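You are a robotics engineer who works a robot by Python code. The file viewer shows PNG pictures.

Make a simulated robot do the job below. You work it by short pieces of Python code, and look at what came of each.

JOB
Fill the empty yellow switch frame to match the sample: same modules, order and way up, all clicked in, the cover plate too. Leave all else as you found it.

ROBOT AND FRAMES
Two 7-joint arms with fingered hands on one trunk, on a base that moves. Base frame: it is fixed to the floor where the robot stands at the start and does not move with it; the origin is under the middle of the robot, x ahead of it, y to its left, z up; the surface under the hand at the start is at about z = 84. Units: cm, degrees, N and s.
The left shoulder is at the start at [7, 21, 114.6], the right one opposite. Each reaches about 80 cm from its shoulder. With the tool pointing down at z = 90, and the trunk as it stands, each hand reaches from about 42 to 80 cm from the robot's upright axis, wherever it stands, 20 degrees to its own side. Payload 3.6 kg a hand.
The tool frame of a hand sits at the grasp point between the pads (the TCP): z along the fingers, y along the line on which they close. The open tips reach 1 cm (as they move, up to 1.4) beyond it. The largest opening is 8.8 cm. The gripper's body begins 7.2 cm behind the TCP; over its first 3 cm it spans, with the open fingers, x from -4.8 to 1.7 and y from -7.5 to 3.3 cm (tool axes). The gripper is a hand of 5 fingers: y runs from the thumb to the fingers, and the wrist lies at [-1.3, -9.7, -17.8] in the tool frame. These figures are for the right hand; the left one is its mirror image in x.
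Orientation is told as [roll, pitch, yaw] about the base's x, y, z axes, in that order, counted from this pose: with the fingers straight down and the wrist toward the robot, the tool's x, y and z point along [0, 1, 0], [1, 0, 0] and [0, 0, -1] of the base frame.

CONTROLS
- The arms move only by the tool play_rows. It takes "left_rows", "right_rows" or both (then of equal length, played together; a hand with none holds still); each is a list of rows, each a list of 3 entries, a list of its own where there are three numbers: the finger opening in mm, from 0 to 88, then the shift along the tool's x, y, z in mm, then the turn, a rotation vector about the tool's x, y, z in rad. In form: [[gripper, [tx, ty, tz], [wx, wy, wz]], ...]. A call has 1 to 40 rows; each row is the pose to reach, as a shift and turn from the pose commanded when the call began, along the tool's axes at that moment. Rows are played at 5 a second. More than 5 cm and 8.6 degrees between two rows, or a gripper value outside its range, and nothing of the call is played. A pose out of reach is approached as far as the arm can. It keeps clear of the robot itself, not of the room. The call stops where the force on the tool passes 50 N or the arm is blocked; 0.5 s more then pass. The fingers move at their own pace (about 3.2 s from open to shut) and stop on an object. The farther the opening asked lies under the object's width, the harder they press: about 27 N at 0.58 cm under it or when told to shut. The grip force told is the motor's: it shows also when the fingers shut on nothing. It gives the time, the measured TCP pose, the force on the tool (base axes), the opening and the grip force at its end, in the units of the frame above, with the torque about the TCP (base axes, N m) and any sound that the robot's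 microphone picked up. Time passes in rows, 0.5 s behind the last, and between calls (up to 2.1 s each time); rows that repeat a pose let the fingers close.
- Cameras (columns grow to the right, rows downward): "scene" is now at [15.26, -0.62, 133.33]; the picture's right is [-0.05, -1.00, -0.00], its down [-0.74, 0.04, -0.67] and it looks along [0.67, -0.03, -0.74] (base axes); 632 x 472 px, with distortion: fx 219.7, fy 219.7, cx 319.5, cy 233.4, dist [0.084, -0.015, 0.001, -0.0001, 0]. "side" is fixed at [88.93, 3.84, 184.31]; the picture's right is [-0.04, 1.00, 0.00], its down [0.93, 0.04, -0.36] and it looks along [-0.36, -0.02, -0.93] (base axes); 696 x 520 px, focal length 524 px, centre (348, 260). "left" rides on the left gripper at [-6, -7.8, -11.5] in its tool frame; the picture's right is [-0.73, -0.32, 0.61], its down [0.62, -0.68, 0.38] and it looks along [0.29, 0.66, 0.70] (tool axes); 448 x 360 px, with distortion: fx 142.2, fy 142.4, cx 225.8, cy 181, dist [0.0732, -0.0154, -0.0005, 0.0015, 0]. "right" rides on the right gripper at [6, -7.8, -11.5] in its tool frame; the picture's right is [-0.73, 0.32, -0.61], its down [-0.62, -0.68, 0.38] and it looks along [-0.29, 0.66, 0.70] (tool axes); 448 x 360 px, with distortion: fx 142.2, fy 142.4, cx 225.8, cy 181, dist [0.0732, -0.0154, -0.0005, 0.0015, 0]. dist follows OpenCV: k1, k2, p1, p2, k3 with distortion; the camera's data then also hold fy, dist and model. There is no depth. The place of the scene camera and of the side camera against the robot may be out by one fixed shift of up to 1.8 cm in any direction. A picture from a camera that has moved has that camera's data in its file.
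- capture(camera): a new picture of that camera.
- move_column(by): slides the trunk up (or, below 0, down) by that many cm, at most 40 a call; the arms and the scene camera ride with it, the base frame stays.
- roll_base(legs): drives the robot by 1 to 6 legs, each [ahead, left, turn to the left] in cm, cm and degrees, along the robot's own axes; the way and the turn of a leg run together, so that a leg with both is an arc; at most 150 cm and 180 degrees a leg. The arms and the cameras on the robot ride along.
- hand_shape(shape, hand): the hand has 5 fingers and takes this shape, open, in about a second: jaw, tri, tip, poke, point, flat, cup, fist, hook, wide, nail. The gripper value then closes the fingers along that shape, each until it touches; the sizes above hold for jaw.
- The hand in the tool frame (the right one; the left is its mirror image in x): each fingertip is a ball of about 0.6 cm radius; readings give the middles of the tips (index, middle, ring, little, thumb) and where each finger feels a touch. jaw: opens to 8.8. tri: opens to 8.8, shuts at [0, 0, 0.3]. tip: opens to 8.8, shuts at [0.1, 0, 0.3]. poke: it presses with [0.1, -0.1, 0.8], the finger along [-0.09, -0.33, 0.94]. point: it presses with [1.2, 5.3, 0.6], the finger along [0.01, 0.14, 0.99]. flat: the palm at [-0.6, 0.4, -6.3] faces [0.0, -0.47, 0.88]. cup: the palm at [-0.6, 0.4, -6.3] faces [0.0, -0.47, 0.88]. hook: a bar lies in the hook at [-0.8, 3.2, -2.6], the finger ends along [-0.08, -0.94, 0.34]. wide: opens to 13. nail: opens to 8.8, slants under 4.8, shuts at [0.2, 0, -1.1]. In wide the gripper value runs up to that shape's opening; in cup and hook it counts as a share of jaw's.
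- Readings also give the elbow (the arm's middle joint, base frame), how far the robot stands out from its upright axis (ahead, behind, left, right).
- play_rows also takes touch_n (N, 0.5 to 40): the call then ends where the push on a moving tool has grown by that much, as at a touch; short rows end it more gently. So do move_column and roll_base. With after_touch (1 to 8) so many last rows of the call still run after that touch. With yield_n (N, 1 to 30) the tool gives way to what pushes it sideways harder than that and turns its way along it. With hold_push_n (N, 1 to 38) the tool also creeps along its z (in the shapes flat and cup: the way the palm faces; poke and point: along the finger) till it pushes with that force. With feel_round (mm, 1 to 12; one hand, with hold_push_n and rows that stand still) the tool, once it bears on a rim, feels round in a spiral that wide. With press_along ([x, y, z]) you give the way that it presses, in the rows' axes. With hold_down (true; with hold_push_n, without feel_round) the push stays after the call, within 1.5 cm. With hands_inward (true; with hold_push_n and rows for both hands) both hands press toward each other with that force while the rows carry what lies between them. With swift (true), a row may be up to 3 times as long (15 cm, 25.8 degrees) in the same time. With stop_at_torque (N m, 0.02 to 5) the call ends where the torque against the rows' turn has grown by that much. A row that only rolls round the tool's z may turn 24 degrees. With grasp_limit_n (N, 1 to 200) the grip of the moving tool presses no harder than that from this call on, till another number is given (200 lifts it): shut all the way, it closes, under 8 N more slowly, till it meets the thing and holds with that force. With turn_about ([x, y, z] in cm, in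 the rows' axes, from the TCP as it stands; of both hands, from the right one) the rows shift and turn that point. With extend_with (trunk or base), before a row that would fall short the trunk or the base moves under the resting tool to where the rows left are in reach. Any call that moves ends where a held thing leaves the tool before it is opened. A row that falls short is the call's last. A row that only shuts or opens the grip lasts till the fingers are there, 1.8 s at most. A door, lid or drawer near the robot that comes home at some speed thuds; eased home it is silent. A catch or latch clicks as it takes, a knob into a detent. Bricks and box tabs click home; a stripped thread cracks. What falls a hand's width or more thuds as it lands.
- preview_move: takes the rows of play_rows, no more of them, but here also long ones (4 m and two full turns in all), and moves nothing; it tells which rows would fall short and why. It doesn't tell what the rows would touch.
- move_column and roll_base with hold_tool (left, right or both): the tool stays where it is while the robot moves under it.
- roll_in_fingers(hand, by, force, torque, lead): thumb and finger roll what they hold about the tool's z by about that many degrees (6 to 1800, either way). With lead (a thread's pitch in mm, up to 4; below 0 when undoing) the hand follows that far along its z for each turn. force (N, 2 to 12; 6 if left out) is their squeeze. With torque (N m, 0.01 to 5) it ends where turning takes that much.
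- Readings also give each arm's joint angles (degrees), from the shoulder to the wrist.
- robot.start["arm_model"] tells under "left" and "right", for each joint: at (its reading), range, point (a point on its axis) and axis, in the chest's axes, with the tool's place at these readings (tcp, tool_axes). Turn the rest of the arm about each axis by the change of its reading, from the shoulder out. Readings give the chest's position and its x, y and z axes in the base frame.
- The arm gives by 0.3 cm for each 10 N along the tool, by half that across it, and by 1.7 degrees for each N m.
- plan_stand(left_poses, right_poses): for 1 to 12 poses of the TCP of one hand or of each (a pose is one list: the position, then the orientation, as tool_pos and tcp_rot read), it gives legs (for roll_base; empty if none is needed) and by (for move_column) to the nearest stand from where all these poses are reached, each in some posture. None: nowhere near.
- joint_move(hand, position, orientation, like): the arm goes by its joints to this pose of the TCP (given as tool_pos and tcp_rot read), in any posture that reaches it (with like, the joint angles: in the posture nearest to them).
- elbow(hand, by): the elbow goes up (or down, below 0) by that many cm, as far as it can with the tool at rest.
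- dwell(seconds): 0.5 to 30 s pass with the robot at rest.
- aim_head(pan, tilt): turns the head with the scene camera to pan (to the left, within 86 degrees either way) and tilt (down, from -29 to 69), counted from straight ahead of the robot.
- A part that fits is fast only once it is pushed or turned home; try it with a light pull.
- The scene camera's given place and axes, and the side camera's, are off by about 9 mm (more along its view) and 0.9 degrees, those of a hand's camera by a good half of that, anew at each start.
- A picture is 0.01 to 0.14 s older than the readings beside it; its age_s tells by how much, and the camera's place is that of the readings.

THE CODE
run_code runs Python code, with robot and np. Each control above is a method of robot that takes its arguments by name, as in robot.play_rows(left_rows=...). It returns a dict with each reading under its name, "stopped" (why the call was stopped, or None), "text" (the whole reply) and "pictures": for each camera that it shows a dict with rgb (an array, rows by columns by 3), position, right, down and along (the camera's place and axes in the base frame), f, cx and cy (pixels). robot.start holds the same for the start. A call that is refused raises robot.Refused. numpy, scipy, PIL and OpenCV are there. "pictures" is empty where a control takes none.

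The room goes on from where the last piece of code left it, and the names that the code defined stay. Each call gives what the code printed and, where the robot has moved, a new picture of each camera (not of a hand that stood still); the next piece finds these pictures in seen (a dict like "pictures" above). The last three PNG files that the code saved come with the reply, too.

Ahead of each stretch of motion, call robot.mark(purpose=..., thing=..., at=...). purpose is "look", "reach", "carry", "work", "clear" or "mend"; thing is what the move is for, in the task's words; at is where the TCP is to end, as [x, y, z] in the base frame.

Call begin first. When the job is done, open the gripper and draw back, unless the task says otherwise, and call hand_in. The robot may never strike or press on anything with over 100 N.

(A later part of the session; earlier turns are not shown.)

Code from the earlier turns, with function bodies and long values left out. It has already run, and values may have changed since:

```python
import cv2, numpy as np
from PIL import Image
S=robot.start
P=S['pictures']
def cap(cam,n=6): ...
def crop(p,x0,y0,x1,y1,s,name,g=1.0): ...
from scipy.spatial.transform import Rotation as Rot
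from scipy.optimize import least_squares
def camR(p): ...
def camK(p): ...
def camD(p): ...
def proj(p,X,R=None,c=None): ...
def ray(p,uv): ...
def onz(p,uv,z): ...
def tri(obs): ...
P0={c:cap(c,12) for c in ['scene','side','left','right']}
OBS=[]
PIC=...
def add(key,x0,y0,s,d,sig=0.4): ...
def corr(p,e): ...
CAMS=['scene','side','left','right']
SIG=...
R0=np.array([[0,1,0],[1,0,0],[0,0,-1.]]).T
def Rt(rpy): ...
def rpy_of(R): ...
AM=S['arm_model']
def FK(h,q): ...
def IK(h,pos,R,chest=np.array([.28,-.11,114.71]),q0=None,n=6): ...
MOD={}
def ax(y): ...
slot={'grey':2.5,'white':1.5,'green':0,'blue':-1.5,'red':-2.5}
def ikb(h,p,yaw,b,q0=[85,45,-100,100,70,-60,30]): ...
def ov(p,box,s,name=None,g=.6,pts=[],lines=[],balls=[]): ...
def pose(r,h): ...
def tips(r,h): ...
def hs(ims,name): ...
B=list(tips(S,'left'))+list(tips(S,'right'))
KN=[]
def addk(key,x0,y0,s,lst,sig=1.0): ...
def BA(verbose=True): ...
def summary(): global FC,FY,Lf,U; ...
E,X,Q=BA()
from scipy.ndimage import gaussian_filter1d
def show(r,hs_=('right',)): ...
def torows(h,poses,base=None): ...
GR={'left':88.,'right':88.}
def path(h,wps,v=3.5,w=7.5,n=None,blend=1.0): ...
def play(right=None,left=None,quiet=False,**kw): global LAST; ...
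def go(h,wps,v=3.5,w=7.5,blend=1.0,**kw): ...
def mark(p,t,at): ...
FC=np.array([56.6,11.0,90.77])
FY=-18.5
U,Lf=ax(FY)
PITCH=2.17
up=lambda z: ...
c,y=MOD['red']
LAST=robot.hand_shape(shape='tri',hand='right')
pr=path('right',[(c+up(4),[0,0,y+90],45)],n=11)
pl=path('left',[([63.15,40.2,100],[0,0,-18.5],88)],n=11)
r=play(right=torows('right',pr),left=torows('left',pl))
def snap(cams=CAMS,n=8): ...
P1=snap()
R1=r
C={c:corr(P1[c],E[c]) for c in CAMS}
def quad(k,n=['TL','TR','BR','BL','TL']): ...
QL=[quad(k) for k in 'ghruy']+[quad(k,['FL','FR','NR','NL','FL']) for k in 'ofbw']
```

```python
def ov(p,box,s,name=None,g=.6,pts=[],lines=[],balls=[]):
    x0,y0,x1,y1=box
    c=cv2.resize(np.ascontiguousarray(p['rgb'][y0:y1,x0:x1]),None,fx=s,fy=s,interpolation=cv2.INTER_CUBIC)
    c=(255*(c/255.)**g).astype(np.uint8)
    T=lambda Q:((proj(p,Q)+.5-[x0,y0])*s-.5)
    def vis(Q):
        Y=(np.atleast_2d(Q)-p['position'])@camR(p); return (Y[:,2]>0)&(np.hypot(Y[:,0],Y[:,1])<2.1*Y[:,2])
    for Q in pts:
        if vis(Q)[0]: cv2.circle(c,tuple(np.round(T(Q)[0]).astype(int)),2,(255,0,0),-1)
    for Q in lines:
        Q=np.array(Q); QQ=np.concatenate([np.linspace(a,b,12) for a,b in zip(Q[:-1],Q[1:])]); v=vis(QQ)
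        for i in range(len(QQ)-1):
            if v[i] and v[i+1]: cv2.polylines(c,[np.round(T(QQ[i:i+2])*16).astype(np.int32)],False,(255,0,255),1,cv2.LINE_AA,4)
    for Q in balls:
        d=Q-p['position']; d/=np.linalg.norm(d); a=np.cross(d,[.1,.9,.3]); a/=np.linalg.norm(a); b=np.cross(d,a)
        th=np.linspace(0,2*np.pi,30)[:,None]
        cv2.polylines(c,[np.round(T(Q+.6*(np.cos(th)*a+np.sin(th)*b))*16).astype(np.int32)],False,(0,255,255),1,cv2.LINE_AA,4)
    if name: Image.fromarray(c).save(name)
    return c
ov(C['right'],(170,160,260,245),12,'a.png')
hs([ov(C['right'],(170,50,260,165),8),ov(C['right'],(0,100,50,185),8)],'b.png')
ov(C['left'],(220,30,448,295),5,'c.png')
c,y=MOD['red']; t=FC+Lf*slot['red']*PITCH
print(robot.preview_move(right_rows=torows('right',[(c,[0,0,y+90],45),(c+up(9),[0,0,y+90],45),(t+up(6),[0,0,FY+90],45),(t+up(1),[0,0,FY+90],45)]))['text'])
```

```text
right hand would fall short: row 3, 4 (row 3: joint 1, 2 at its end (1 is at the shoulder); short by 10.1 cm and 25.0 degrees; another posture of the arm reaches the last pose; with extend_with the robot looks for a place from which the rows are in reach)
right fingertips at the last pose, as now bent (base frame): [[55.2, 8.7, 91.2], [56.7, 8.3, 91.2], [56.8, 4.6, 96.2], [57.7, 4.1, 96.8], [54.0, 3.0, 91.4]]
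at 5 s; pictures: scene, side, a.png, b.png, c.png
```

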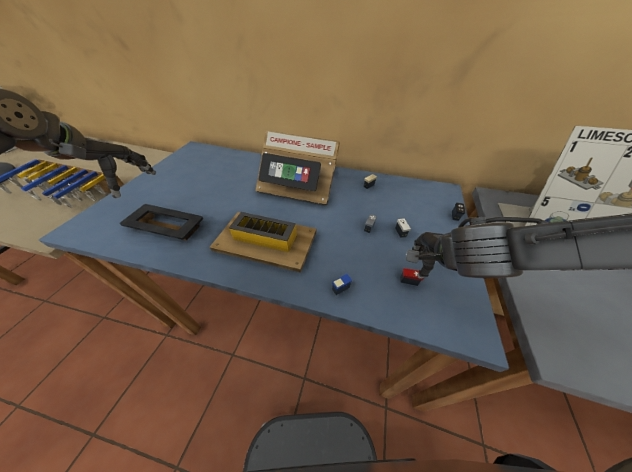

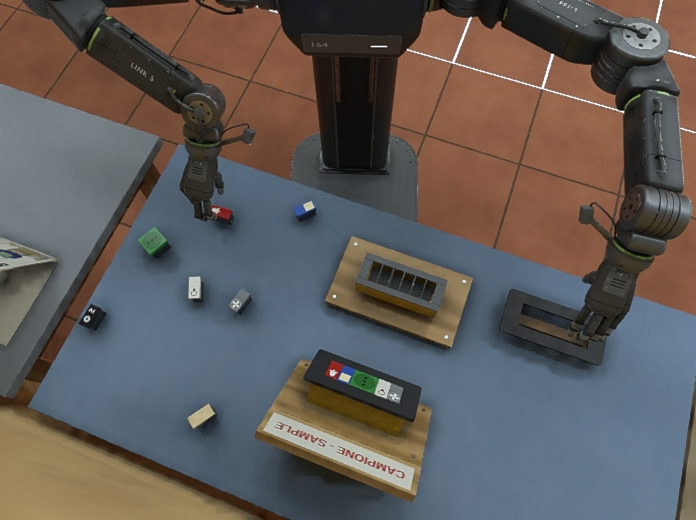

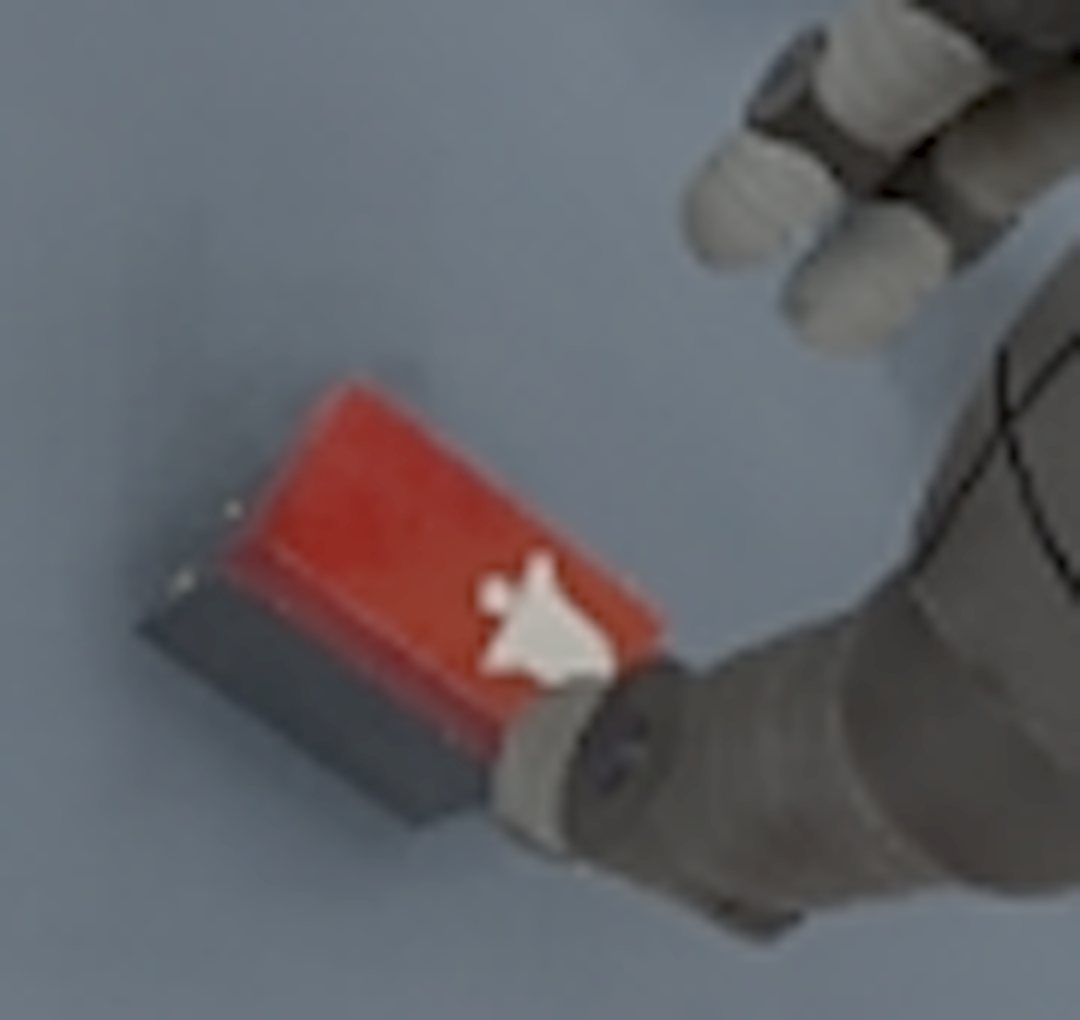

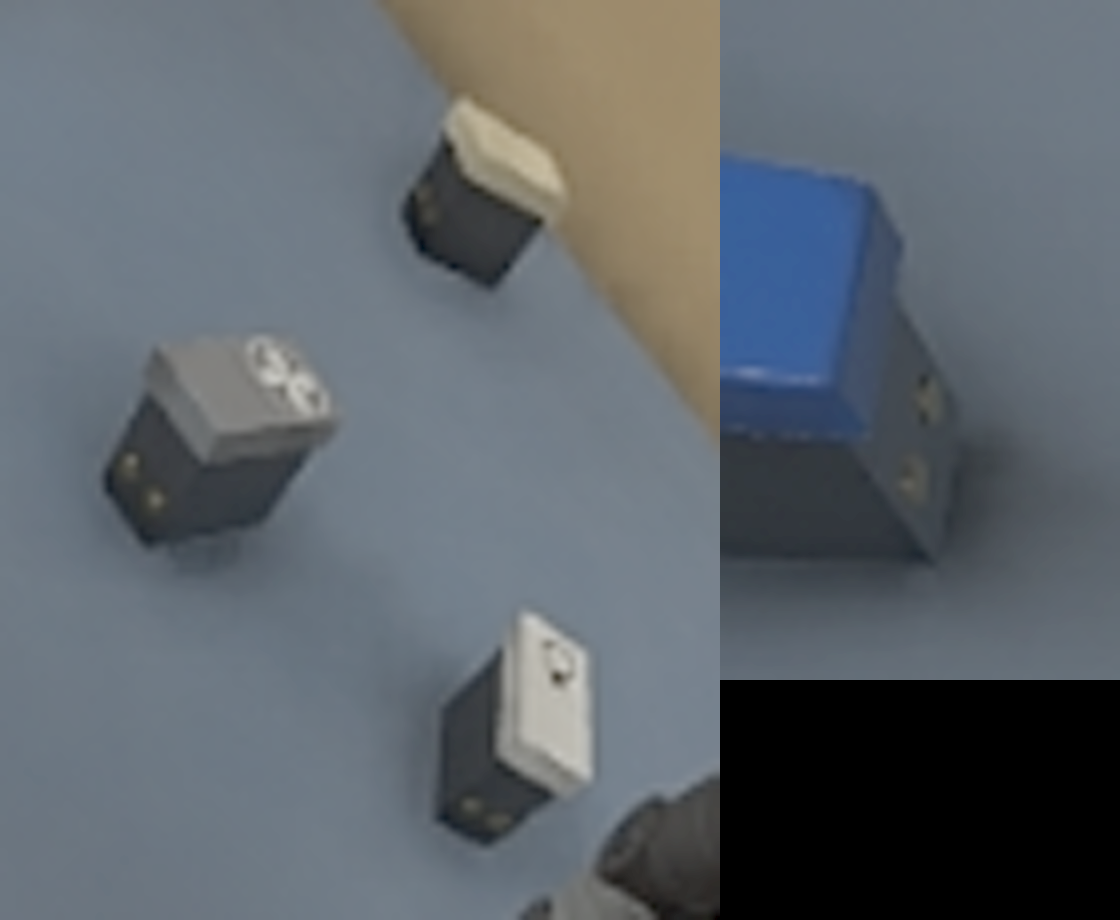

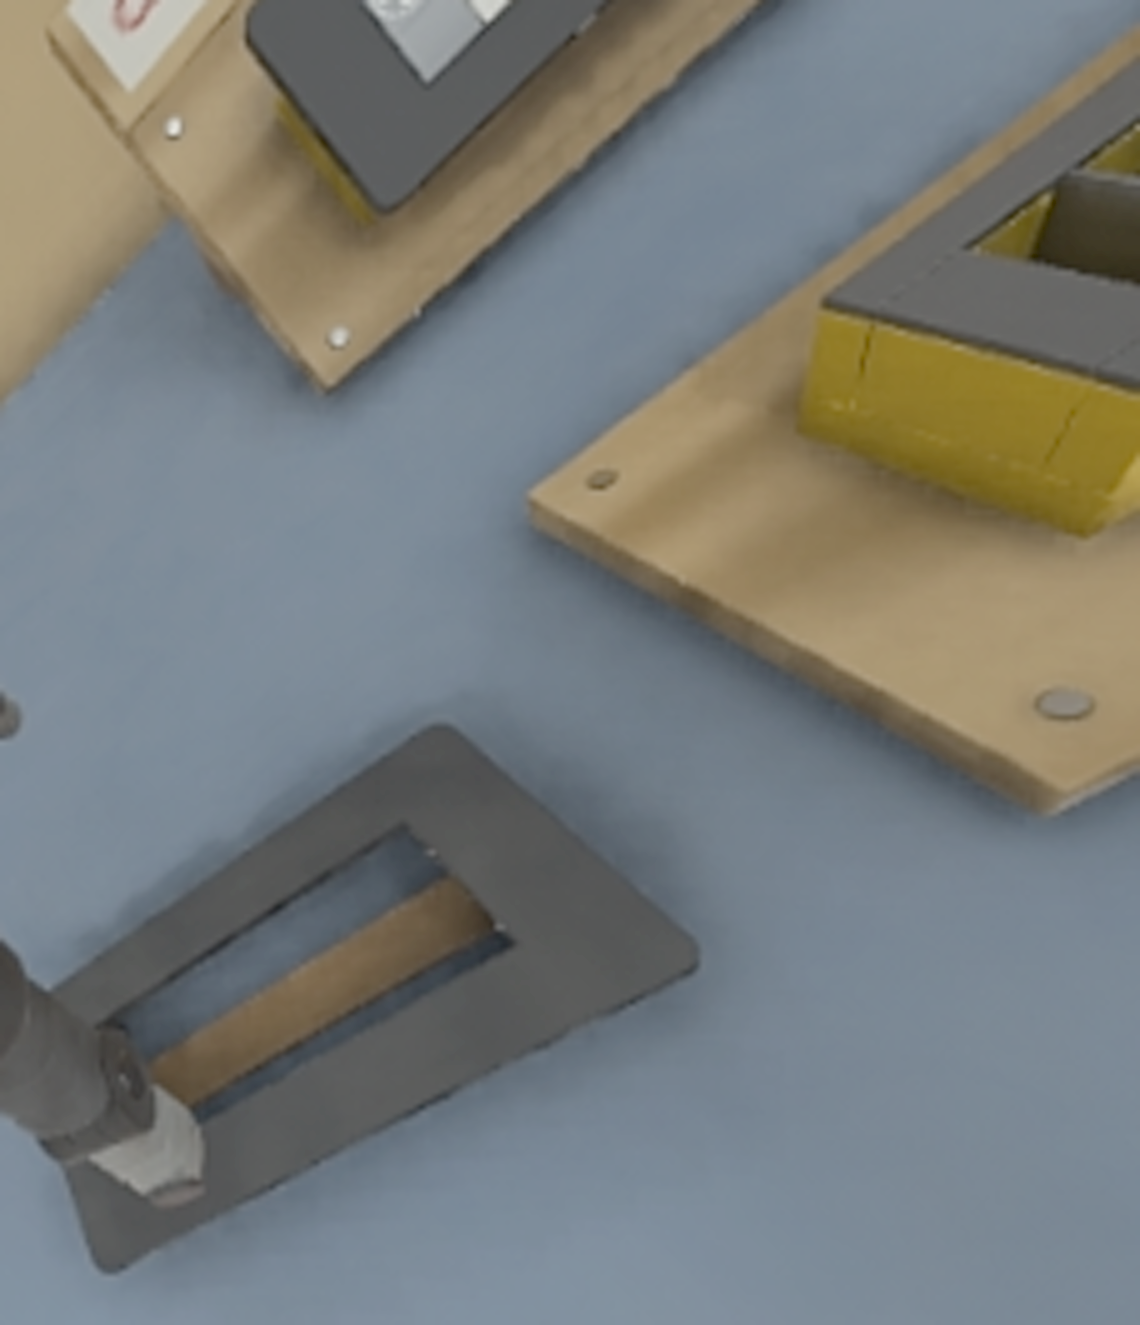

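```python
PIC['right1']=('right',P1['right']); PIC['left1']=('left',P1['left'])
add('right1',170,160,12,dict(rBL=(362,370),rBR=(256,535),rTL=(671,620)),.5)
add('right1',170,50,8,dict(eC=(512,144),yBL=(157,345),yBR=(219,436),yTR=(341,418),hTL=(525,607),hTR=(590,650),hBR=(593,780),hBL=(514,736)),.5)
add('right1',0,100,8,dict(uBR=(870-720,180),uBL=(833-720,384)),.8)
add('right1',0,0,3,dict(sFR=(157,15),mNR=(439,45),bFR=(232,56)),.5)
B1=tips(R1,'right'); addk('right1',170,160,12,[(B1[0],(742,210)),(B1[1],(843,297))],.6)
add('left1',220,30,5,dict(mFL=(174,127),mNL=(338,336),sFL=(601,479),sNL=(1065,703)),.3)
add('left1',220,30,5,dict(bFL=(528,494),bNL=(1064,793),fFL=(822,298),oFL=(966,249),wFR=(404,823),wNR=(516,940)),.5)
E,X,Q=BA(); summary()
q=Q['right1']
# heights on red: cap lower corner, body bottom corners
c,y=MOD['red']; u,l=ax(y)
def px(x0,y0,s,a): return np.array([x0+a[0]/s-.5,y0+a[1]/s-.5])
for nm,a in [('cap low BR',(220,566)),('body BR',(136,629)),('body TR',(417,829))]:
    for dz in ([.5,.7,.9] if 'cap' in nm else [3,3.3,3.6,3.9]):
        p=onz(q,px(170,160,12,a),c[2]-dz)[0]-c; print(nm,dz,round(p@u,2),round(p@l,2))
t=FC+Lf*slot['red']*PITCH
for via,yy in [(c+up(9),20),(c+[5,0,9],20),(c+[10,0,9],20),(c+[8,3,9],40),(c+[10,0,9],0),(c+[5,0,9],60)]:
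    print(via,yy,robot.preview_move(right_rows=torows('right',[(c,[0,0,y+90],45),(c+up(2),[0,0,y+90],45),(via,[0,0,yy],45),(t+up(6),[0,0,FY+90],45),(t+up(1),[0,0,FY+90],45)]))['text'].split('\n')[0][:100])
```

```text
rms 0.6622693861245157
scene [ 0.82  0.09 -0.88] [-0.54  0.79 -0.44]
side [-0.41 -0.21 -0.42] [ 0.01 -0.52  0.45]
left [-0.37  0.12  0.38] [-0.08  0.35  0.17]
right [-0.56  0.97 -0.01] [ 0.02 -0.33  0.15]
   scene0 [ 0.  0. -0.] [-0.01  0.02 -0.01]
   side0 [-0. -0. -0.] [ 0.   -0.01  0.01]
   left0 [-0.04 -0.01  0.01] [ 0.04 -0.    0.01]
   right0 [ 0.03 -0.06  0.03] [ 0.01  0.03 -0.02]
   right1 [-0.04  0.09 -0.03] [-0.01 -0.06  0.03]
   left1 [ 0.03  0.01 -0.01] [-0.05  0.04  0.01]
grey [ 60.62 -19.89  87.89] -30.3 4.36 2.05
white [ 58.36 -28.96  87.9 ] 6.0 4.54 2.21
green [ 48.73 -38.97  87.89] -45.0 4.36 4.35
blue [40.46 -8.66 87.9 ] 117.0 4.23 2.11
red [ 41.89 -26.    87.9 ] -104.8 4.38 2.13
o [56.64 11.06 90.71] -18.58 3.9 12.78
f [56.65 11.04 90.7 ] -18.73 6.45 16.25
s [56.6  11.07 85.96] -18.55 11.98 22.91
b [56.6  11.08 85.82] -18.53 14.82 25.85
w [63.28 40.33 87.24] -18.43 4.39 13.2
cap low BR 0.5 -2.22 -1.27
cap low BR 0.7 -2.17 -1.18
cap low BR 0.9 -2.13 -1.08
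body BR 3 -2.07 -1.16
body BR 3.3 -2.02 -1.04
body BR 3.6 -1.96 -0.91
body BR 3.9 -1.9 -0.78
body TR 3 1.8 -1.19
body TR 3.3 1.92 -1.06
body TR 3.6 2.05 -0.93
body TR 3.9 2.17 -0.81
[ 41.89 -26.    96.9 ] 20 right hand would fall short: row 4, 5 (row 4: joint 1, 2 at its end (1 is at the shoulder); short by
[ 46.89 -26.    96.9 ] 20 right hand would fall short: row 4, 5 (row 4: joint 1, 2 at its end (1 is at the shoulder); short by
[ 51.89 -26.    96.9 ] 20 right hand would fall short: row 4, 5 (row 4: joint 1, 2 at its end (1 is at the shoulder); short by
[ 49.89 -23.    96.9 ] 40 right hand would fall short: row 4, 5 (row 4: joint 1, 2 at its end (1 is at the shoulder); short by
[ 51.89 -26.    96.9 ] 0 right hand would fall short: row 4, 5 (row 4: joint 1, 2 at its end (1 is at the shoulder); short by
[ 46.89 -26.    96.9 ] 60 right hand would fall short: row 4, 5 (row 4: joint 1, 2 at its end (1 is at the shoulder); short by
at 5 s; pictures: scene, side
```

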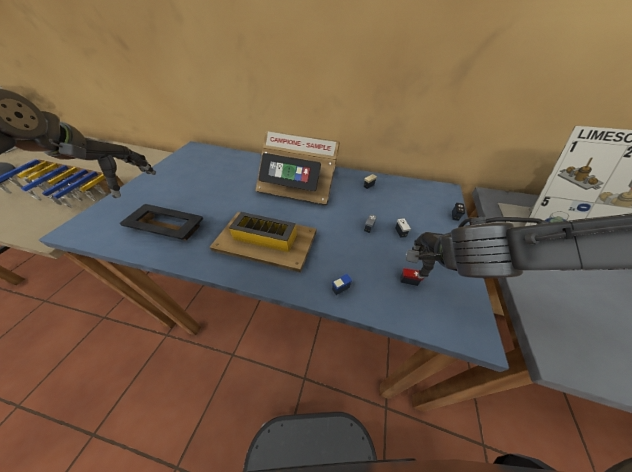

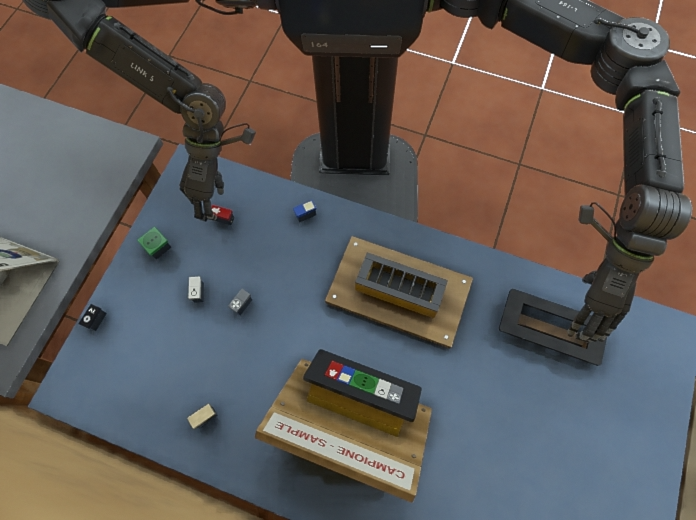

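```python
def nullpath(h,q,sgn,n=40,st=8):
    q=np.array(q,float); p0,Rr,_=FK(h,q); prev=None; out=[]
    def e(q):
        p,R,_=FK(h,q); return np.r_[p-p0,30*cv2.Rodrigues(R@Rr.T)[0].ravel()]
    for i in range(n):
        J=np.array([(e(q+np.eye(7)[k]*.05)-e(q))/.05 for k in range(7)]).T
        nv=np.linalg.svd(J)[2][-1]
        if (prev is None and nv[0]*sgn<0) or (prev is not None and nv@prev<0): nv=-nv
        prev=nv; q=q+nv*st
        for _ in range(3): q=q-np.linalg.pinv(J)@e(q)
        out.append((q.round(0),FK(h,q)[2][3]+[.3,0,114.7]))
    return out
for sg in(1,-1):
    for o in nullpath('right',LAST['right_joint angles'],sg,n=36 if sg>0 else 8)[::2]: print(*o)
    print()
```

```text
[-40. 124.  19. 140.  43. -58. 108.] [ 20.56 -45.96 126.64]
[-36. 132.  12. 140.  41. -52. 117.] [ 21.71 -43.23 130.18]
[-34. 141.   7. 140.  37. -46. 127.] [ 22.86 -39.89 133.22]
[-33. 150.   3. 140.  32. -41. 137.] [ 23.9  -36.28 135.5 ]
[-33. 157.  -0. 140.  25. -37. 149.] [ 24.78 -32.69 137.05]
[-33. 165.  -3. 140.  18. -34. 160.] [ 25.52 -29.26 137.97]
[-34. 171.  -6. 140.  10. -33. 172.] [ 26.13 -26.01 138.41]
[-34. 177.  -9. 140.   2. -32. 184.] [ 26.65 -22.87 138.45]
[-35. 183. -11. 140.  -6. -32. 196.] [ 27.08 -19.78 138.13]
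[-37. 189. -14. 140. -14. -33. 208.] [ 27.45 -16.64 137.44]
[-39. 196. -17. 140. -22. -36. 220.] [ 27.74 -13.4  136.3 ]
[-41. 203. -21. 140. -29. -39. 231.] [ 27.94 -10.06 134.61]
[-45. 210. -26. 140. -34. -43. 242.] [ 28.02  -6.72 132.28]
[-50. 217. -32. 140. -39. -48. 252.] [ 27.93  -3.61 129.34]
[-56. 224. -40. 140. -41. -54. 260.] [ 27.68  -1.01 125.99]
[-64. 229. -49. 140. -43. -59. 267.] [ 27.3    0.92 122.57]
[-73. 233. -59. 140. -44. -64. 273.] [ 26.86   2.22 119.3 ]
[-83. 236. -70. 140. -44. -69. 278.] [ 26.38   3.   116.28]

[-46. 116.  28. 141.  44. -64. 101.] [ 19.56 -47.83 123.16]
[-55. 111.  39. 141.  44. -68.  96.] [ 18.81 -48.9  120.25]
[-65. 108.  50. 141.  43. -72.  93.] [ 18.27 -49.47 118.01]
[-75. 106.  62. 141.  43. -74.  90.] [ 17.86 -49.77 116.23]
at 5 s; pictures: none, as the robot has not moved
```

```python
CH=np.array([.3,0,114.7])
def IKn(h,pos,R,q0):
    rg=np.array(AM[h]['range']); q0=np.array(q0,float)
    def f(q):
        p,Rq,_=FK(h,q); return np.r_[p+CH-pos,30*cv2.Rodrigues(Rq@R.T)[0].ravel(),.003*(q-q0)]
    s=least_squares(f,np.clip(q0,rg[:,0]+1,rg[:,1]-1),bounds=(rg[:,0],rg[:,1])); return s.x,np.linalg.norm(s.fun[:6])
qa,ea=IKn('right',c+up(10),Rt([0,0,y+90]),LAST['right_joint angles'])
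eb,qb=ikb('right',t+up(9),FY+90,(0,0,0,0)); print(qa,ea,qb,eb)
for s_ in np.linspace(0,1,11):
    p,R,pts=FK('right',qa+(qb-qa)*s_); print(p+CH,rpy_of(R),pts[3]+CH)
```

```text
[-30.87 118.43  25.76 141.1   58.83 -63.91  95.38] 0.0010545898297363286 [ 95.  19. -92.  81. 102. -54. -11.] 0.0
[ 41.89 -26.    97.9 ] [ -0.    -0.   -14.79] [ 17.35 -47.31 126.93]
[ 42.92 -31.57  98.24] [  3.34   1.96 -20.95] [ 12.99 -49.81 123.76]
[ 43.46 -34.52  97.07] [  9.09   5.63 -22.66] [ 10.41 -51.27 119.13]
[ 44.52 -34.43  95.  ] [ 16.38   9.27 -19.22] [ 10.06 -51.61 113.89]
[ 46.46 -31.4   93.05] [ 24.1   11.01 -11.01] [ 11.99 -50.82 109.01]
[ 48.96 -25.95  92.07] [30.51  9.75  0.61] [ 15.84 -48.96 105.38]
[ 51.35 -18.93  92.42] [33.59  5.78 14.07] [ 20.96 -46.12 103.67]
[ 53.04 -11.35  93.88] [31.94  0.71 28.43] [ 26.47 -42.45 104.22]
[53.87 -4.21 95.86] [25.24 -3.22 43.29] [ 31.46 -38.11 106.98]
[54.26  1.66 97.89] [14.26 -3.87 57.95] [ 35.12 -33.29 111.56]
[54.99  5.78 99.99] [ 0.56  0.   70.82] [ 36.91 -28.18 117.31]
at 5 s; pictures: none, as the robot has not moved
```

```python
c,y=MOD['red']
mark('reach','red bell module',c)
r=go('right',[(c+up(0.03),[0,0,y+90],32)],v=1.5)
def boxl(c,R,a,b,z0,z1):
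    k=np.array([[a,b],[a,-b],[-a,-b],[-a,b],[a,b]])/2
    top=np.c_[k,np.full(5,z0)]@R.T+c; bot=np.c_[k,np.full(5,z1)]@R.T+c
    return [top,bot]+[np.array([top[i],bot[i]]) for i in range(4)]
def Rz(y): return Rot.from_euler('z',y,degrees=True).as_matrix()
def modl(c,R,n=1): return boxl(c,R,4.35,2.17*n-.02,0,-.85)+boxl(c,R,3.85,2.17*n-.3,-.85,-3.5)
p=corr(cap('right'),E['right'])
ov(p,(175,160,265,250),11,'a.png',lines=modl(c,Rz(y)),balls=tips(r,'right')[[0,1,4]])
```

```text
t 6.1 stopped: None
right [41.61, -26.24, 87.97] [-0.2, 0.4, -15.0] F [0.0, 0.0, -0.3] T [0.0, 0.03, -0.01] w 3.05 g 0.1
  q [-52.3, 121.7, 24.7, 138.6, 35.6, -61.6, 111.2] 
  tips [[0.74, 2.2, 0.31], [-0.78, 2.08, 0.32], [-2.16, -0.52, -4.74], [-3.11, -0.7, -5.19], [0.04, -2.24, 0.37]]
   right joints allow a turn about the tool's z of : [60.0, -190.0]
at 6 s; pictures: scene, right, side, a.png
```

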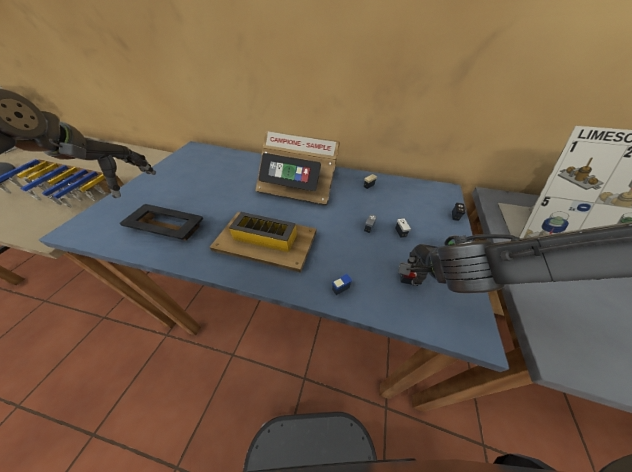

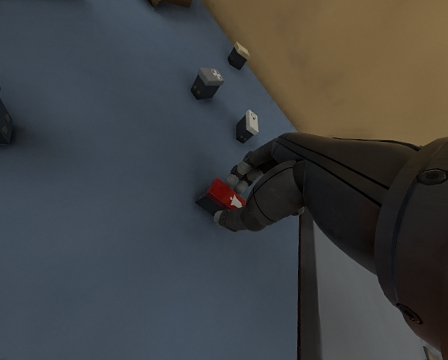

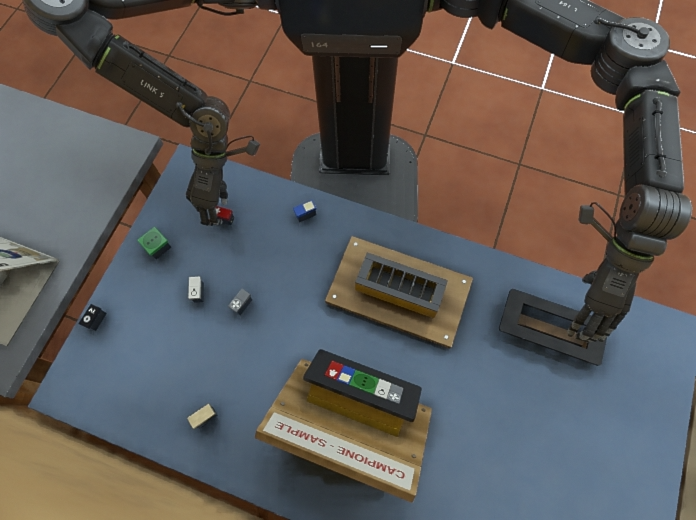

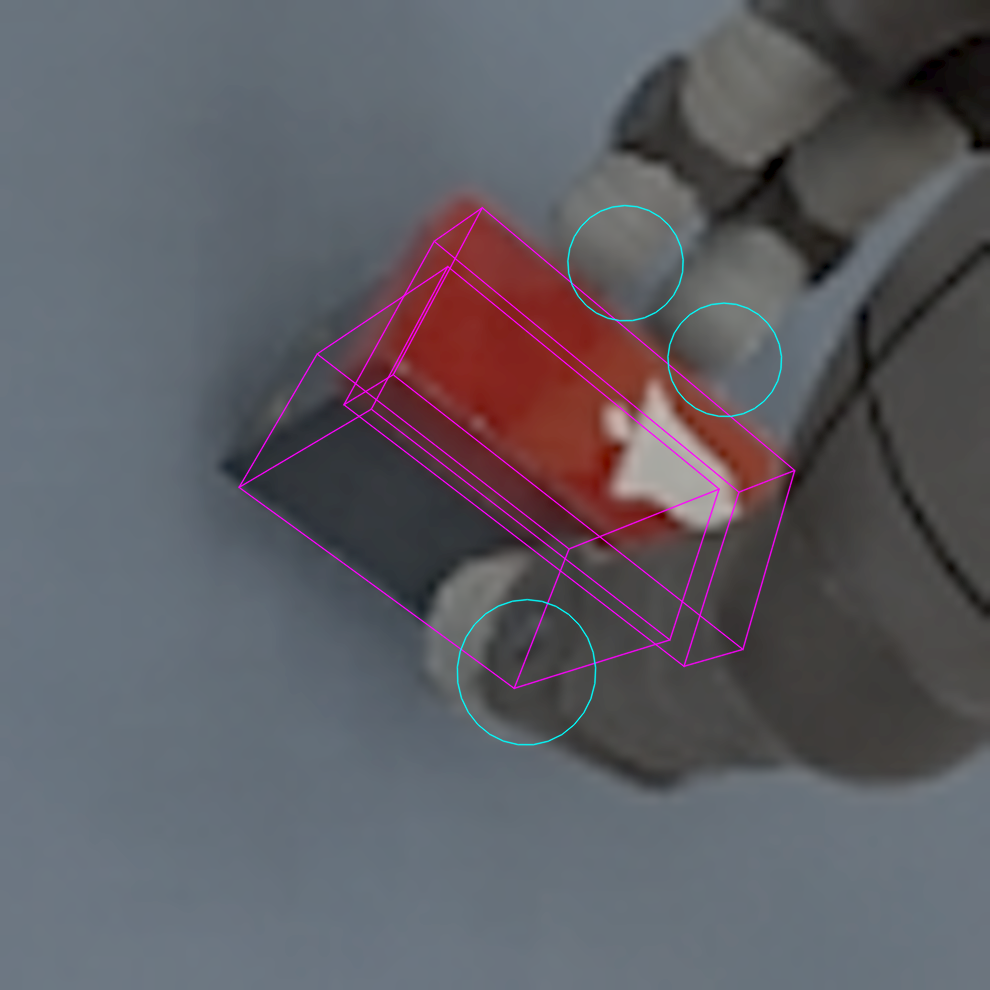

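```python
P2=cap('right'); R2=LAST
for rr,pp in [(S,P0['right']),(S,P['right']),(R1,P1['right']),(R1,R1['pictures'].get('right',P1['right'])),(R2,P2)]:
    p_,R_=pose(rr,'right'); print((pp['position']-p_)@R_, np.degrees(Rot.from_matrix(R_.T@camR(pp)).as_rotvec()), pp['position'])
rr=robot.capture(camera='right'); print(rr['text'])
for rr in (S,R1,R2):
    p_,R_,_=FK('right',rr['right_joint angles']); A=np.array(rr['chest axes']).T
    print(A@p_+rr['chest position'],rpy_of(A@R_),rr['right_tool_pos'],rr['right_tcp_rot'])
```

```text
[  5.79  -7.79 -11.36] [-39.44  45.54 136.  ] [ 32.22 -30.61 118.18]
[  5.79  -7.79 -11.36] [-39.44  45.54 136.  ] [ 32.22 -30.61 118.18]
[  5.9   -7.62 -11.53] [-39.62  45.39 136.13] [ 35.88 -18.57 103.25]
[  5.9   -7.62 -11.53] [-39.62  45.39 136.13] [ 35.88 -18.57 103.25]
[  6.19  -7.66 -11.52] [-39.2   45.75 136.14] [ 35.9  -18.26  99.52]
taken
[ 39.83 -36.35 106.84] [ 0.07 -0.08  0.01] [39.98, -36.37, 106.79] [0.2, 0.1, -0.1]
[ 41.79 -26.01  91.95] [  0.14  -0.37 -14.04] [41.93, -26.1, 91.74] [0.2, -0.3, -13.9]
[ 41.53 -26.01  88.13] [ -0.14   0.22 -15.02] [41.61, -26.24, 87.97] [-0.2, 0.4, -15.0]
at 6 s; pictures: none, as the robot has not moved
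```

```python
HE={'right':[(S,P0['right']),(R1,P1['right']),(R2,P2)],'left':[(S,P0['left']),(R1,P1['left'])]}
def mount(h):
    T=[];Rs=[]
    for rr,pp in HE[h]:
        p_,R_=pose(rr,h); T.append((pp['position']-p_)@R_); Rs.append(R_.T@camR(pp))
    return np.mean(T,0),Rot.from_matrix(np.array(Rs)).mean().as_matrix()
def campose(pp,h='right'):
    tm,Rm=mount(h); R_=camR(pp)@Rm.T; return np.array(pp['position'])-R_@tm,R_
print(mount('right'))
for rr,pp in HE['right']:
    p_,R_=campose(pp); pf,Rf,_=FK('right',rr['right_joint angles']); A=np.array(rr['chest axes']).T
    print(p_,rpy_of(R_),'minus FK',p_-(A@pf+rr['chest position']),rpy_of(R_)-rpy_of(A@Rf))
print(c)
ov(P2,(175,160,265,250),11,'a.png')
ov(P2,(180,35,270,150),8,'b.png')
```

```text
(array([  5.96,  -7.69, -11.47]), array([[-0.73, -0.62, -0.29],
       [ 0.32, -0.68,  0.66],
       [-0.61,  0.38,  0.7 ]]))
[ 39.89 -36.54 106.68] [ 0.15  0.1  -0.03] minus FK [ 0.06 -0.2  -0.16] [ 0.07  0.19 -0.04]
[ 41.95 -26.21  91.81] [  0.05  -0.23 -14.01] minus FK [ 0.15 -0.2  -0.15] [-0.09  0.14  0.03]
[ 41.73 -25.98  88.01] [  0.     0.32 -14.96] minus FK [ 0.2   0.02 -0.12] [0.14 0.1  0.06]
[ 41.89 -26.    87.9 ]
at 6 s; pictures: a.png, b.png
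```

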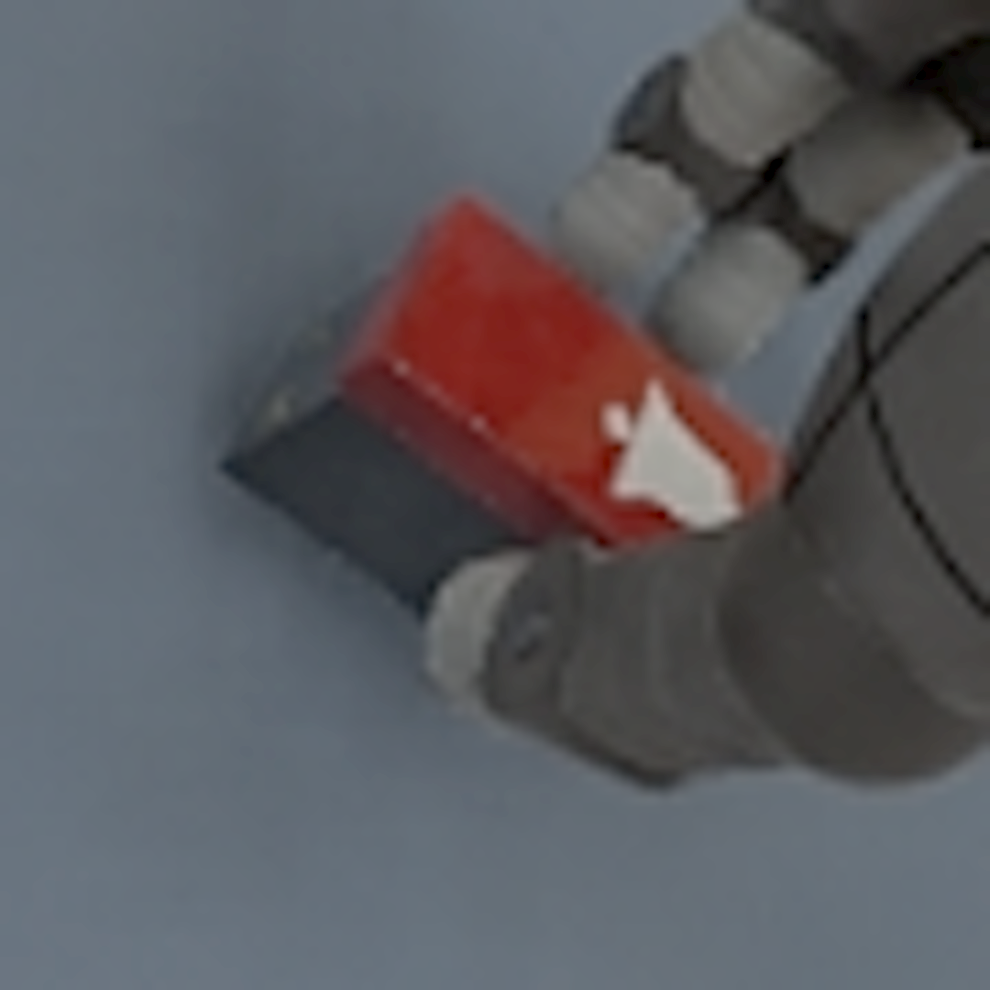

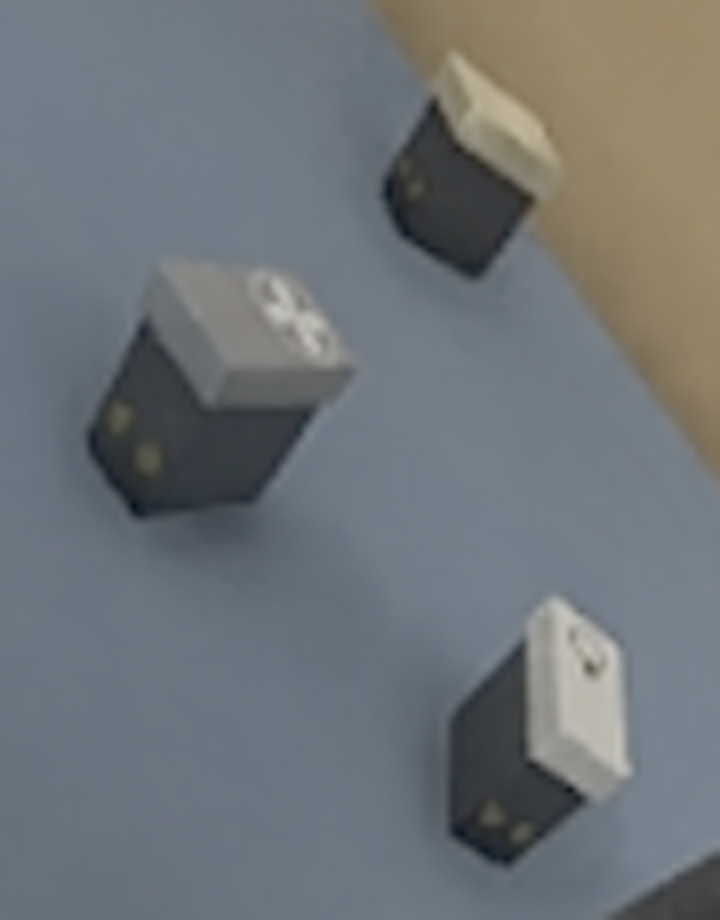

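```python
PIC['right2']=('right',P2)
add('right2',175,160,11,dict(rBL=(470,185),rBR=(378,355),rTL=(792,455)),.5)
add('right2',180,35,8,dict(eC=(512,110),yBL=(163,258),yBR=(229,366),yTR=(357,366),hTL=(557,594),hTR=(626,640),hBR=(630,770),hBL=(549,724)),.5)
KN=[k for k in KN if k[0][:4] in('scen','side')]
KT=[] # fingertips in tool frame seen by own hand camera
def addt(h,x0,y0,s,lst,sig):
    for Qt,a in lst: KT.append((h,np.array(Qt),px(x0,y0,s,a),sig))
f=S['right_fingertips']; addt('right',190,145,8,[(f[0],(385,175)),(f[1],(447,238)),(f[2],(519,280))],1); addt('right',190,145,8,[(f[4],(148,890))],2)
f=S['left_fingertips']; addt('left',190,155,8,[(f[0],(238,147)),(f[1],(178,204)),(f[2],(103,250))],1); addt('left',190,155,8,[(f[4],(503,865))],2)
f=R1['right_fingertips']; addt('right',170,160,12,[(f[0],(742,210)),(f[1],(843,297))],.8)
f=R2['right_fingertips']; addt('right',175,160,11,[(f[0],(607,235)),(f[1],(710,318))],.8);addt('right',175,160,11,[(f[4],(494,650))],1.5)
def mountcam(h):
    tm,Rm=mount(h); p=dict(P0[h]); p['position']=tm; p['right'],p['down'],p['along']=Rm.T; return p
def BA(verbose=True):
    names=sorted({o[1] for o in OBS}); names=[n for n in names if sum(o[1]==n for o in OBS)>1]
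    X0=np.array([X[n] if n in X else tri([(PIC[o[0]][1],o[2]) for o in OBS if o[1]==n])[0] for n in names])
    idx={n:i for i,n in enumerate(names)}
    G={k:[o for o in OBS if o[0]==k and o[1] in idx] for k in PIC}
    G={k:([idx[o[1]] for o in g],np.array([o[2] for o in g]),np.array([o[3] for o in g])[:,None]) for k,g in G.items() if g}
    pk=lambda L,ks:{k:(np.array([o[1] for o in g]),np.array([o[2] for o in g]),np.array([o[3] for o in g])[:,None]) for k in ks for g in [[o for o in L if o[0]==k]] if g}
    Kn=pk(KN,PIC); Kt=pk(KT,['left','right']); MC={h:mountcam(h) for h in Kt}
    keys=list(PIC); n0=24+6*len(keys)
    flat=[[idx[a+b] for b in ['NL','NR','FL','FR']] for a in 'sbw']+[[idx[a+b] for a in 'fo' for b in ['NL','NR','FL','FR']]]+[[idx[a+b] for a in 'ghruy' for b in ['TL','TR','BL','BR']]]
    def cams(v):
        E={c:v[6*i:6*i+6] for i,c in enumerate(CAMS)}
        return E,{k:corr(PIC[k][1],E[PIC[k][0]]+v[24+6*j:30+6*j]) for j,k in enumerate(keys)}
    def res(v):
        E,Q=cams(v); X=v[n0:].reshape(-1,3); r=[]
        for k,(i,uv,sg) in G.items(): r.append(((proj(Q[k],X[i])-uv)/sg).ravel())
        for k,(Y,uv,sg) in Kn.items(): r.append(((proj(Q[k],Y)-uv)/sg/1.5).ravel())
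        for k,(Y,uv,sg) in Kt.items(): r.append(((proj(corr(MC[k],E[k]),Y)-uv)/sg).ravel())
        for c in CAMS: r.append(E[c]/SIG[c]/1.3)
        r.append((v[24:n0].reshape(-1,6)/[.08,.08,.08,.002,.002,.002]).ravel())
        for f in flat: r.append((X[f,2]-X[f,2].mean())/.04)
        return np.concatenate(r)
    s=least_squares(res,np.r_[np.concatenate([E[c] for c in CAMS]),np.zeros(n0-24),X0.ravel()],loss='soft_l1',f_scale=2,x_scale='jac',max_nfev=12)
    E_,Q=cams(s.x)
    if verbose:
        print('rms',np.sqrt(np.mean(s.fun**2)))
        for c in CAMS: print(c,E_[c][:3],np.degrees(E_[c][3:]))
        for j,k in enumerate(keys): print('  ',k,s.x[24+6*j:27+6*j],np.degrees(s.x[27+6*j:30+6*j]))
    return E_,dict(zip(names,s.x[n0:].reshape(-1,3))),Q
E,X,Q=BA(); summary()
def toolof(q,h='right'):
    m=corr(mountcam(h),E[h]); R_=camR(q)@camR(m).T; return q['position']-R_@m['position'],R_
p_,R_=toolof(Q['right2']); print(p_,rpy_of(R_),'module in tool',(MOD['red'][0]-p_)@R_)
```

```text
rms 0.6274831647778312
scene [ 0.84  0.14 -0.86] [-0.49  0.81 -0.42]
side [-0.37 -0.3  -0.48] [-0.09 -0.57  0.46]
left [-0.38  0.13  0.46] [-0.11  0.32  0.16]
right [-0.46  1.09  0.17] [ 0.06 -0.47  0.21]
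   scene0 [ 0.  0. -0.] [-0.01  0.01 -0.01]
   side0 [-0. -0. -0.] [-0.   -0.01  0.01]
   left0 [-0.01 -0.07 -0.  ] [0.06 0.02 0.02]
   right0 [ 0.02 -0.08  0.02] [0.05 0.03 0.03]
   right1 [-0.08  0.   -0.08] [ 0.04 -0.03  0.01]
   left1 [ 0.05  0.01 -0.01] [-0.02  0.02 -0.01]
   right2 [0.04 0.07 0.02] [-0.05 -0.02 -0.03]
grey [ 60.69 -19.95  87.81] -30.5 4.35 2.06
white [ 58.45 -29.01  87.82] 5.1 4.52 2.2
green [ 48.78 -39.04  87.81] -45.0 4.36 4.35
blue [40.52 -8.7  87.82] 117.0 4.25 2.11
red [ 41.95 -26.07  87.81] -104.8 4.39 2.14
o [56.72 11.05 90.66] -18.57 3.91 12.79
f [56.72 11.03 90.65] -18.71 6.45 16.26
s [56.67 11.06 85.91] -18.55 11.99 22.93
b [56.67 11.06 85.77] -18.53 14.83 25.87
w [63.35 40.34 87.2 ] -18.45 4.39 13.21
[ 41.67 -26.06  87.98] [ -0.02   0.38 -14.96] module in tool [0.06 0.27 0.17]
at 6 s; pictures: none, as the robot has not moved
```

```python
mark('reach','red bell module',MOD['red'][0])
Z=[0,0,0]
r=play(right=[[28,[0.5,2.5,1.8],Z],[0,[0.5,2.5,1.8],Z],[0,[0.5,2.5,1.8],Z]],grasp_limit_n=18)
def inhand(n=1,yaw=90,name='a.png',off=[0,0,0],box=(175,160,265,250)):
    p=cap('right'); m=corr(mountcam('right'),E['right']); m['rgb']=p['rgb']
    ov(m,box,11,name,lines=modl(np.array(off),R0.T@Rz(-yaw),n),balls=np.array(LAST['right_fingertips'])[[0,1,4]]); return p
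p=inhand()
```

```text
t 8.0 stopped: None
right [41.92, -26.12, 87.88] [-0.2, 0.4, -15.0] F [-0.2, 0.4, 0.1] T [0.0, 0.0, -0.01] w 1.71 g 18.1
  q [-52.8, 122.0, 24.9, 138.0, 35.5, -61.2, 111.3] 
  tips [[0.64, 1.49, 0.33], [-0.79, 1.5, 0.29], [-2.11, -0.64, -5.1], [-2.95, -0.69, -5.63], [-0.02, -1.43, 0.31]]
   left_mean force : [0.46, -0.02, 0.41]
   right_mean force : [-0.09, -0.15, -0.13]
   right_touch : [[0.67, 1.06, 0.29], [-0.82, 1.03, 0.2], None, None, [0.02, -1.06, 0.28]]
   right joints allow a turn about the tool's z of : [60.0, -190.0]
at 8 s; pictures: scene, right, side, a.png
```

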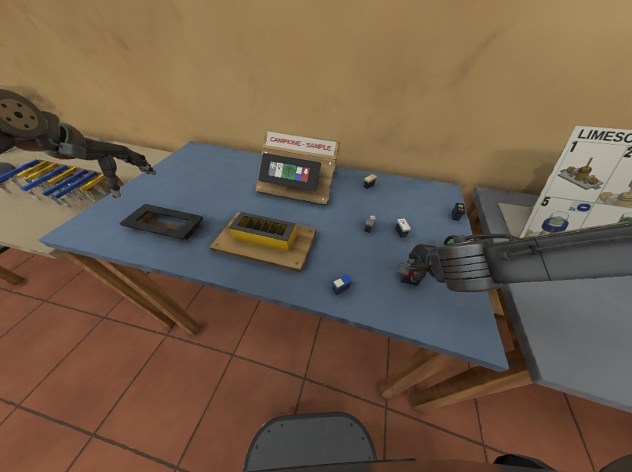

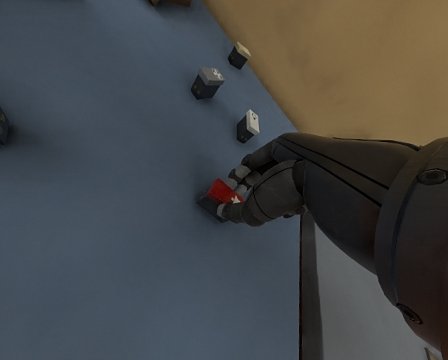

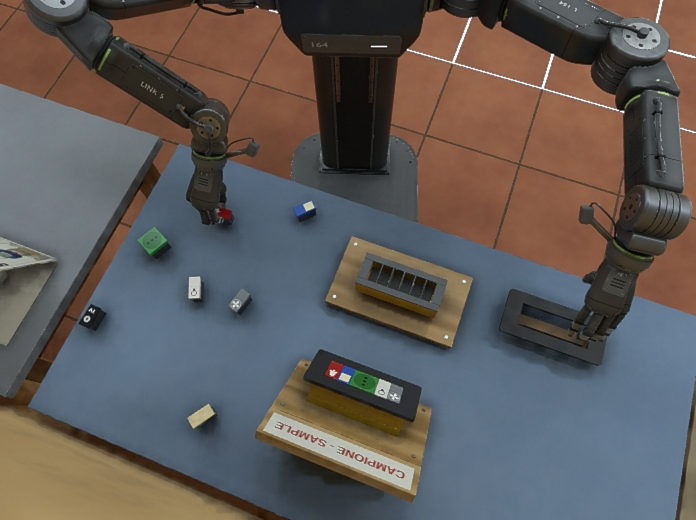

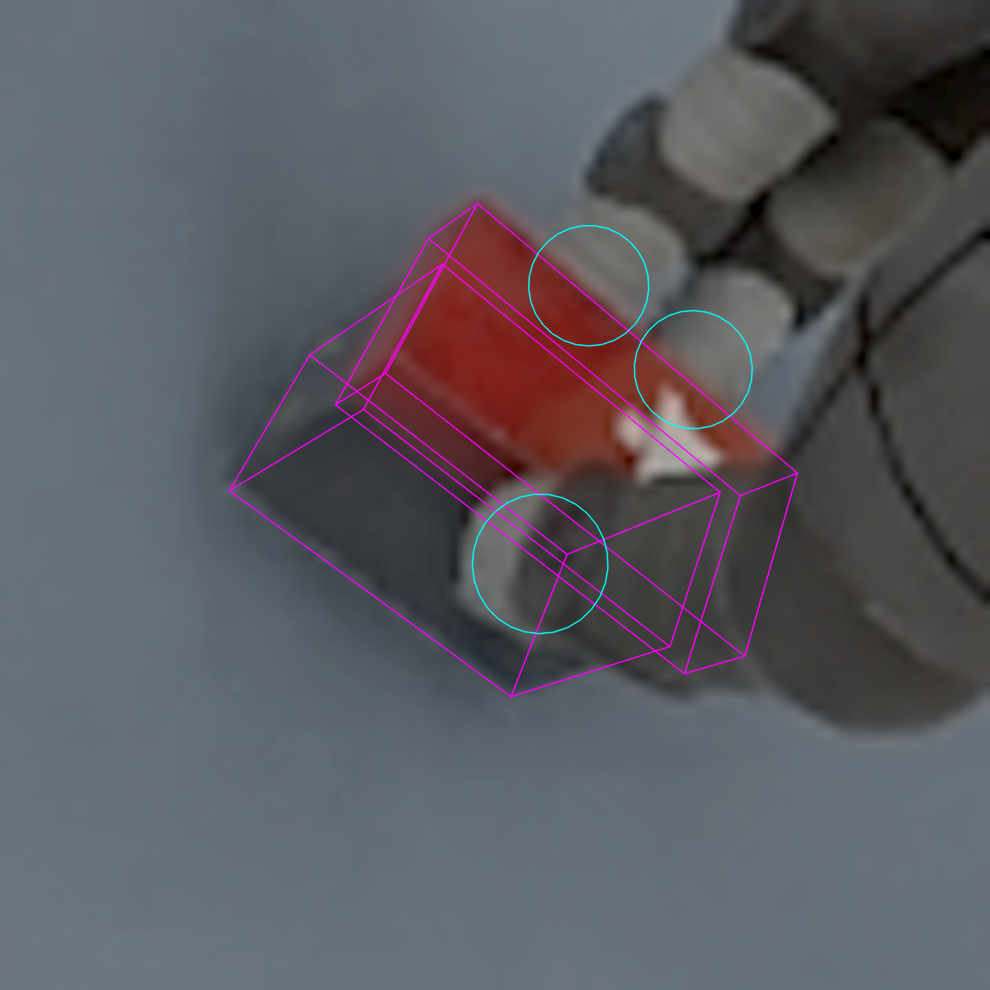

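```python
HE['right'].append((LAST,p))
FC=np.array([56.72,11.05,90.66]); FY=-18.55; U,Lf=ax(FY); PITCH=2.17
c,y=MOD['red']; t=FC+Lf*slot['red']*PITCH
mark('carry','red bell module',t+up(1))
r=go('right',[(c+up(3),[0,0,y+90],0),(c+[1,0,13],[0,0,y+92],0)])
assert r['right_width']>1.4 and r['stopped'] is None
qa=np.array(r['right_joint angles']); eb,qb=ikb('right',t+up(7.5),FY+90,(0,0,0,0))
low=[]
for s_ in np.linspace(0,1,11):
    p_,R_,pts=FK('right',qa+(qb-qa)*s_); low.append(p_+CH)
print(np.array(low))
assert min(a[2] for a in low)>92.8
LAST=robot.joint_move(hand='right',position=[float(a) for a in t+up(7.5)],orientation=[0,0,FY+90],like=[float(a) for a in qb]); show(LAST)
p=inhand(); HE['right'].append((LAST,p)); P3=p
```

```text
t 9.7 stopped: None
right [42.86, -25.98, 101.07] [0.1, -0.1, -13.1] F [0.4, 0.3, -0.5] T [0.07, -0.01, 0.0] w 1.71 g 17.7
  q [-24.7, 119.6, 26.3, 138.8, 66.8, -62.6, 88.9] 
  tips [[0.64, 1.49, 0.33], [-0.79, 1.5, 0.29], [-2.05, -0.41, -5.4], [-3.06, -0.54, -5.87], [-0.02, -1.43, 0.31]]
   right_touch : [[0.64, 1.1, 0.28], [-0.8, 1.15, 0.26], None, None, [0.07, -0.98, 0.23]]
   right joints allow a turn about the tool's z of : [60.0, -150.0]
[[ 42.82 -25.89 101.3 ]
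 [ 43.83 -31.31 101.55]
 [ 44.45 -34.29 100.19]
 [ 45.58 -34.38  97.86]
 [ 47.5  -31.57  95.52]
 [ 49.9  -26.29  94.02]
 [ 52.15 -19.33  93.72]
 [ 53.67 -11.7   94.46]
 [ 54.34  -4.45  95.7 ]
 [ 54.57   1.55  97.  ]
 [ 55.15   5.75  98.38]]
Traceback (most recent call last):
  File "code20", line 14, in <module>
    LAST=robot.joint_move(hand='right',position=[float(a) for a in t+up(7.5)],orientation=[0,0,FY+90],like=[float(a) for a in qb]); show(LAST)
Refused: it found no way there; nothing moved
at 10 s; pictures: scene, right, side
```

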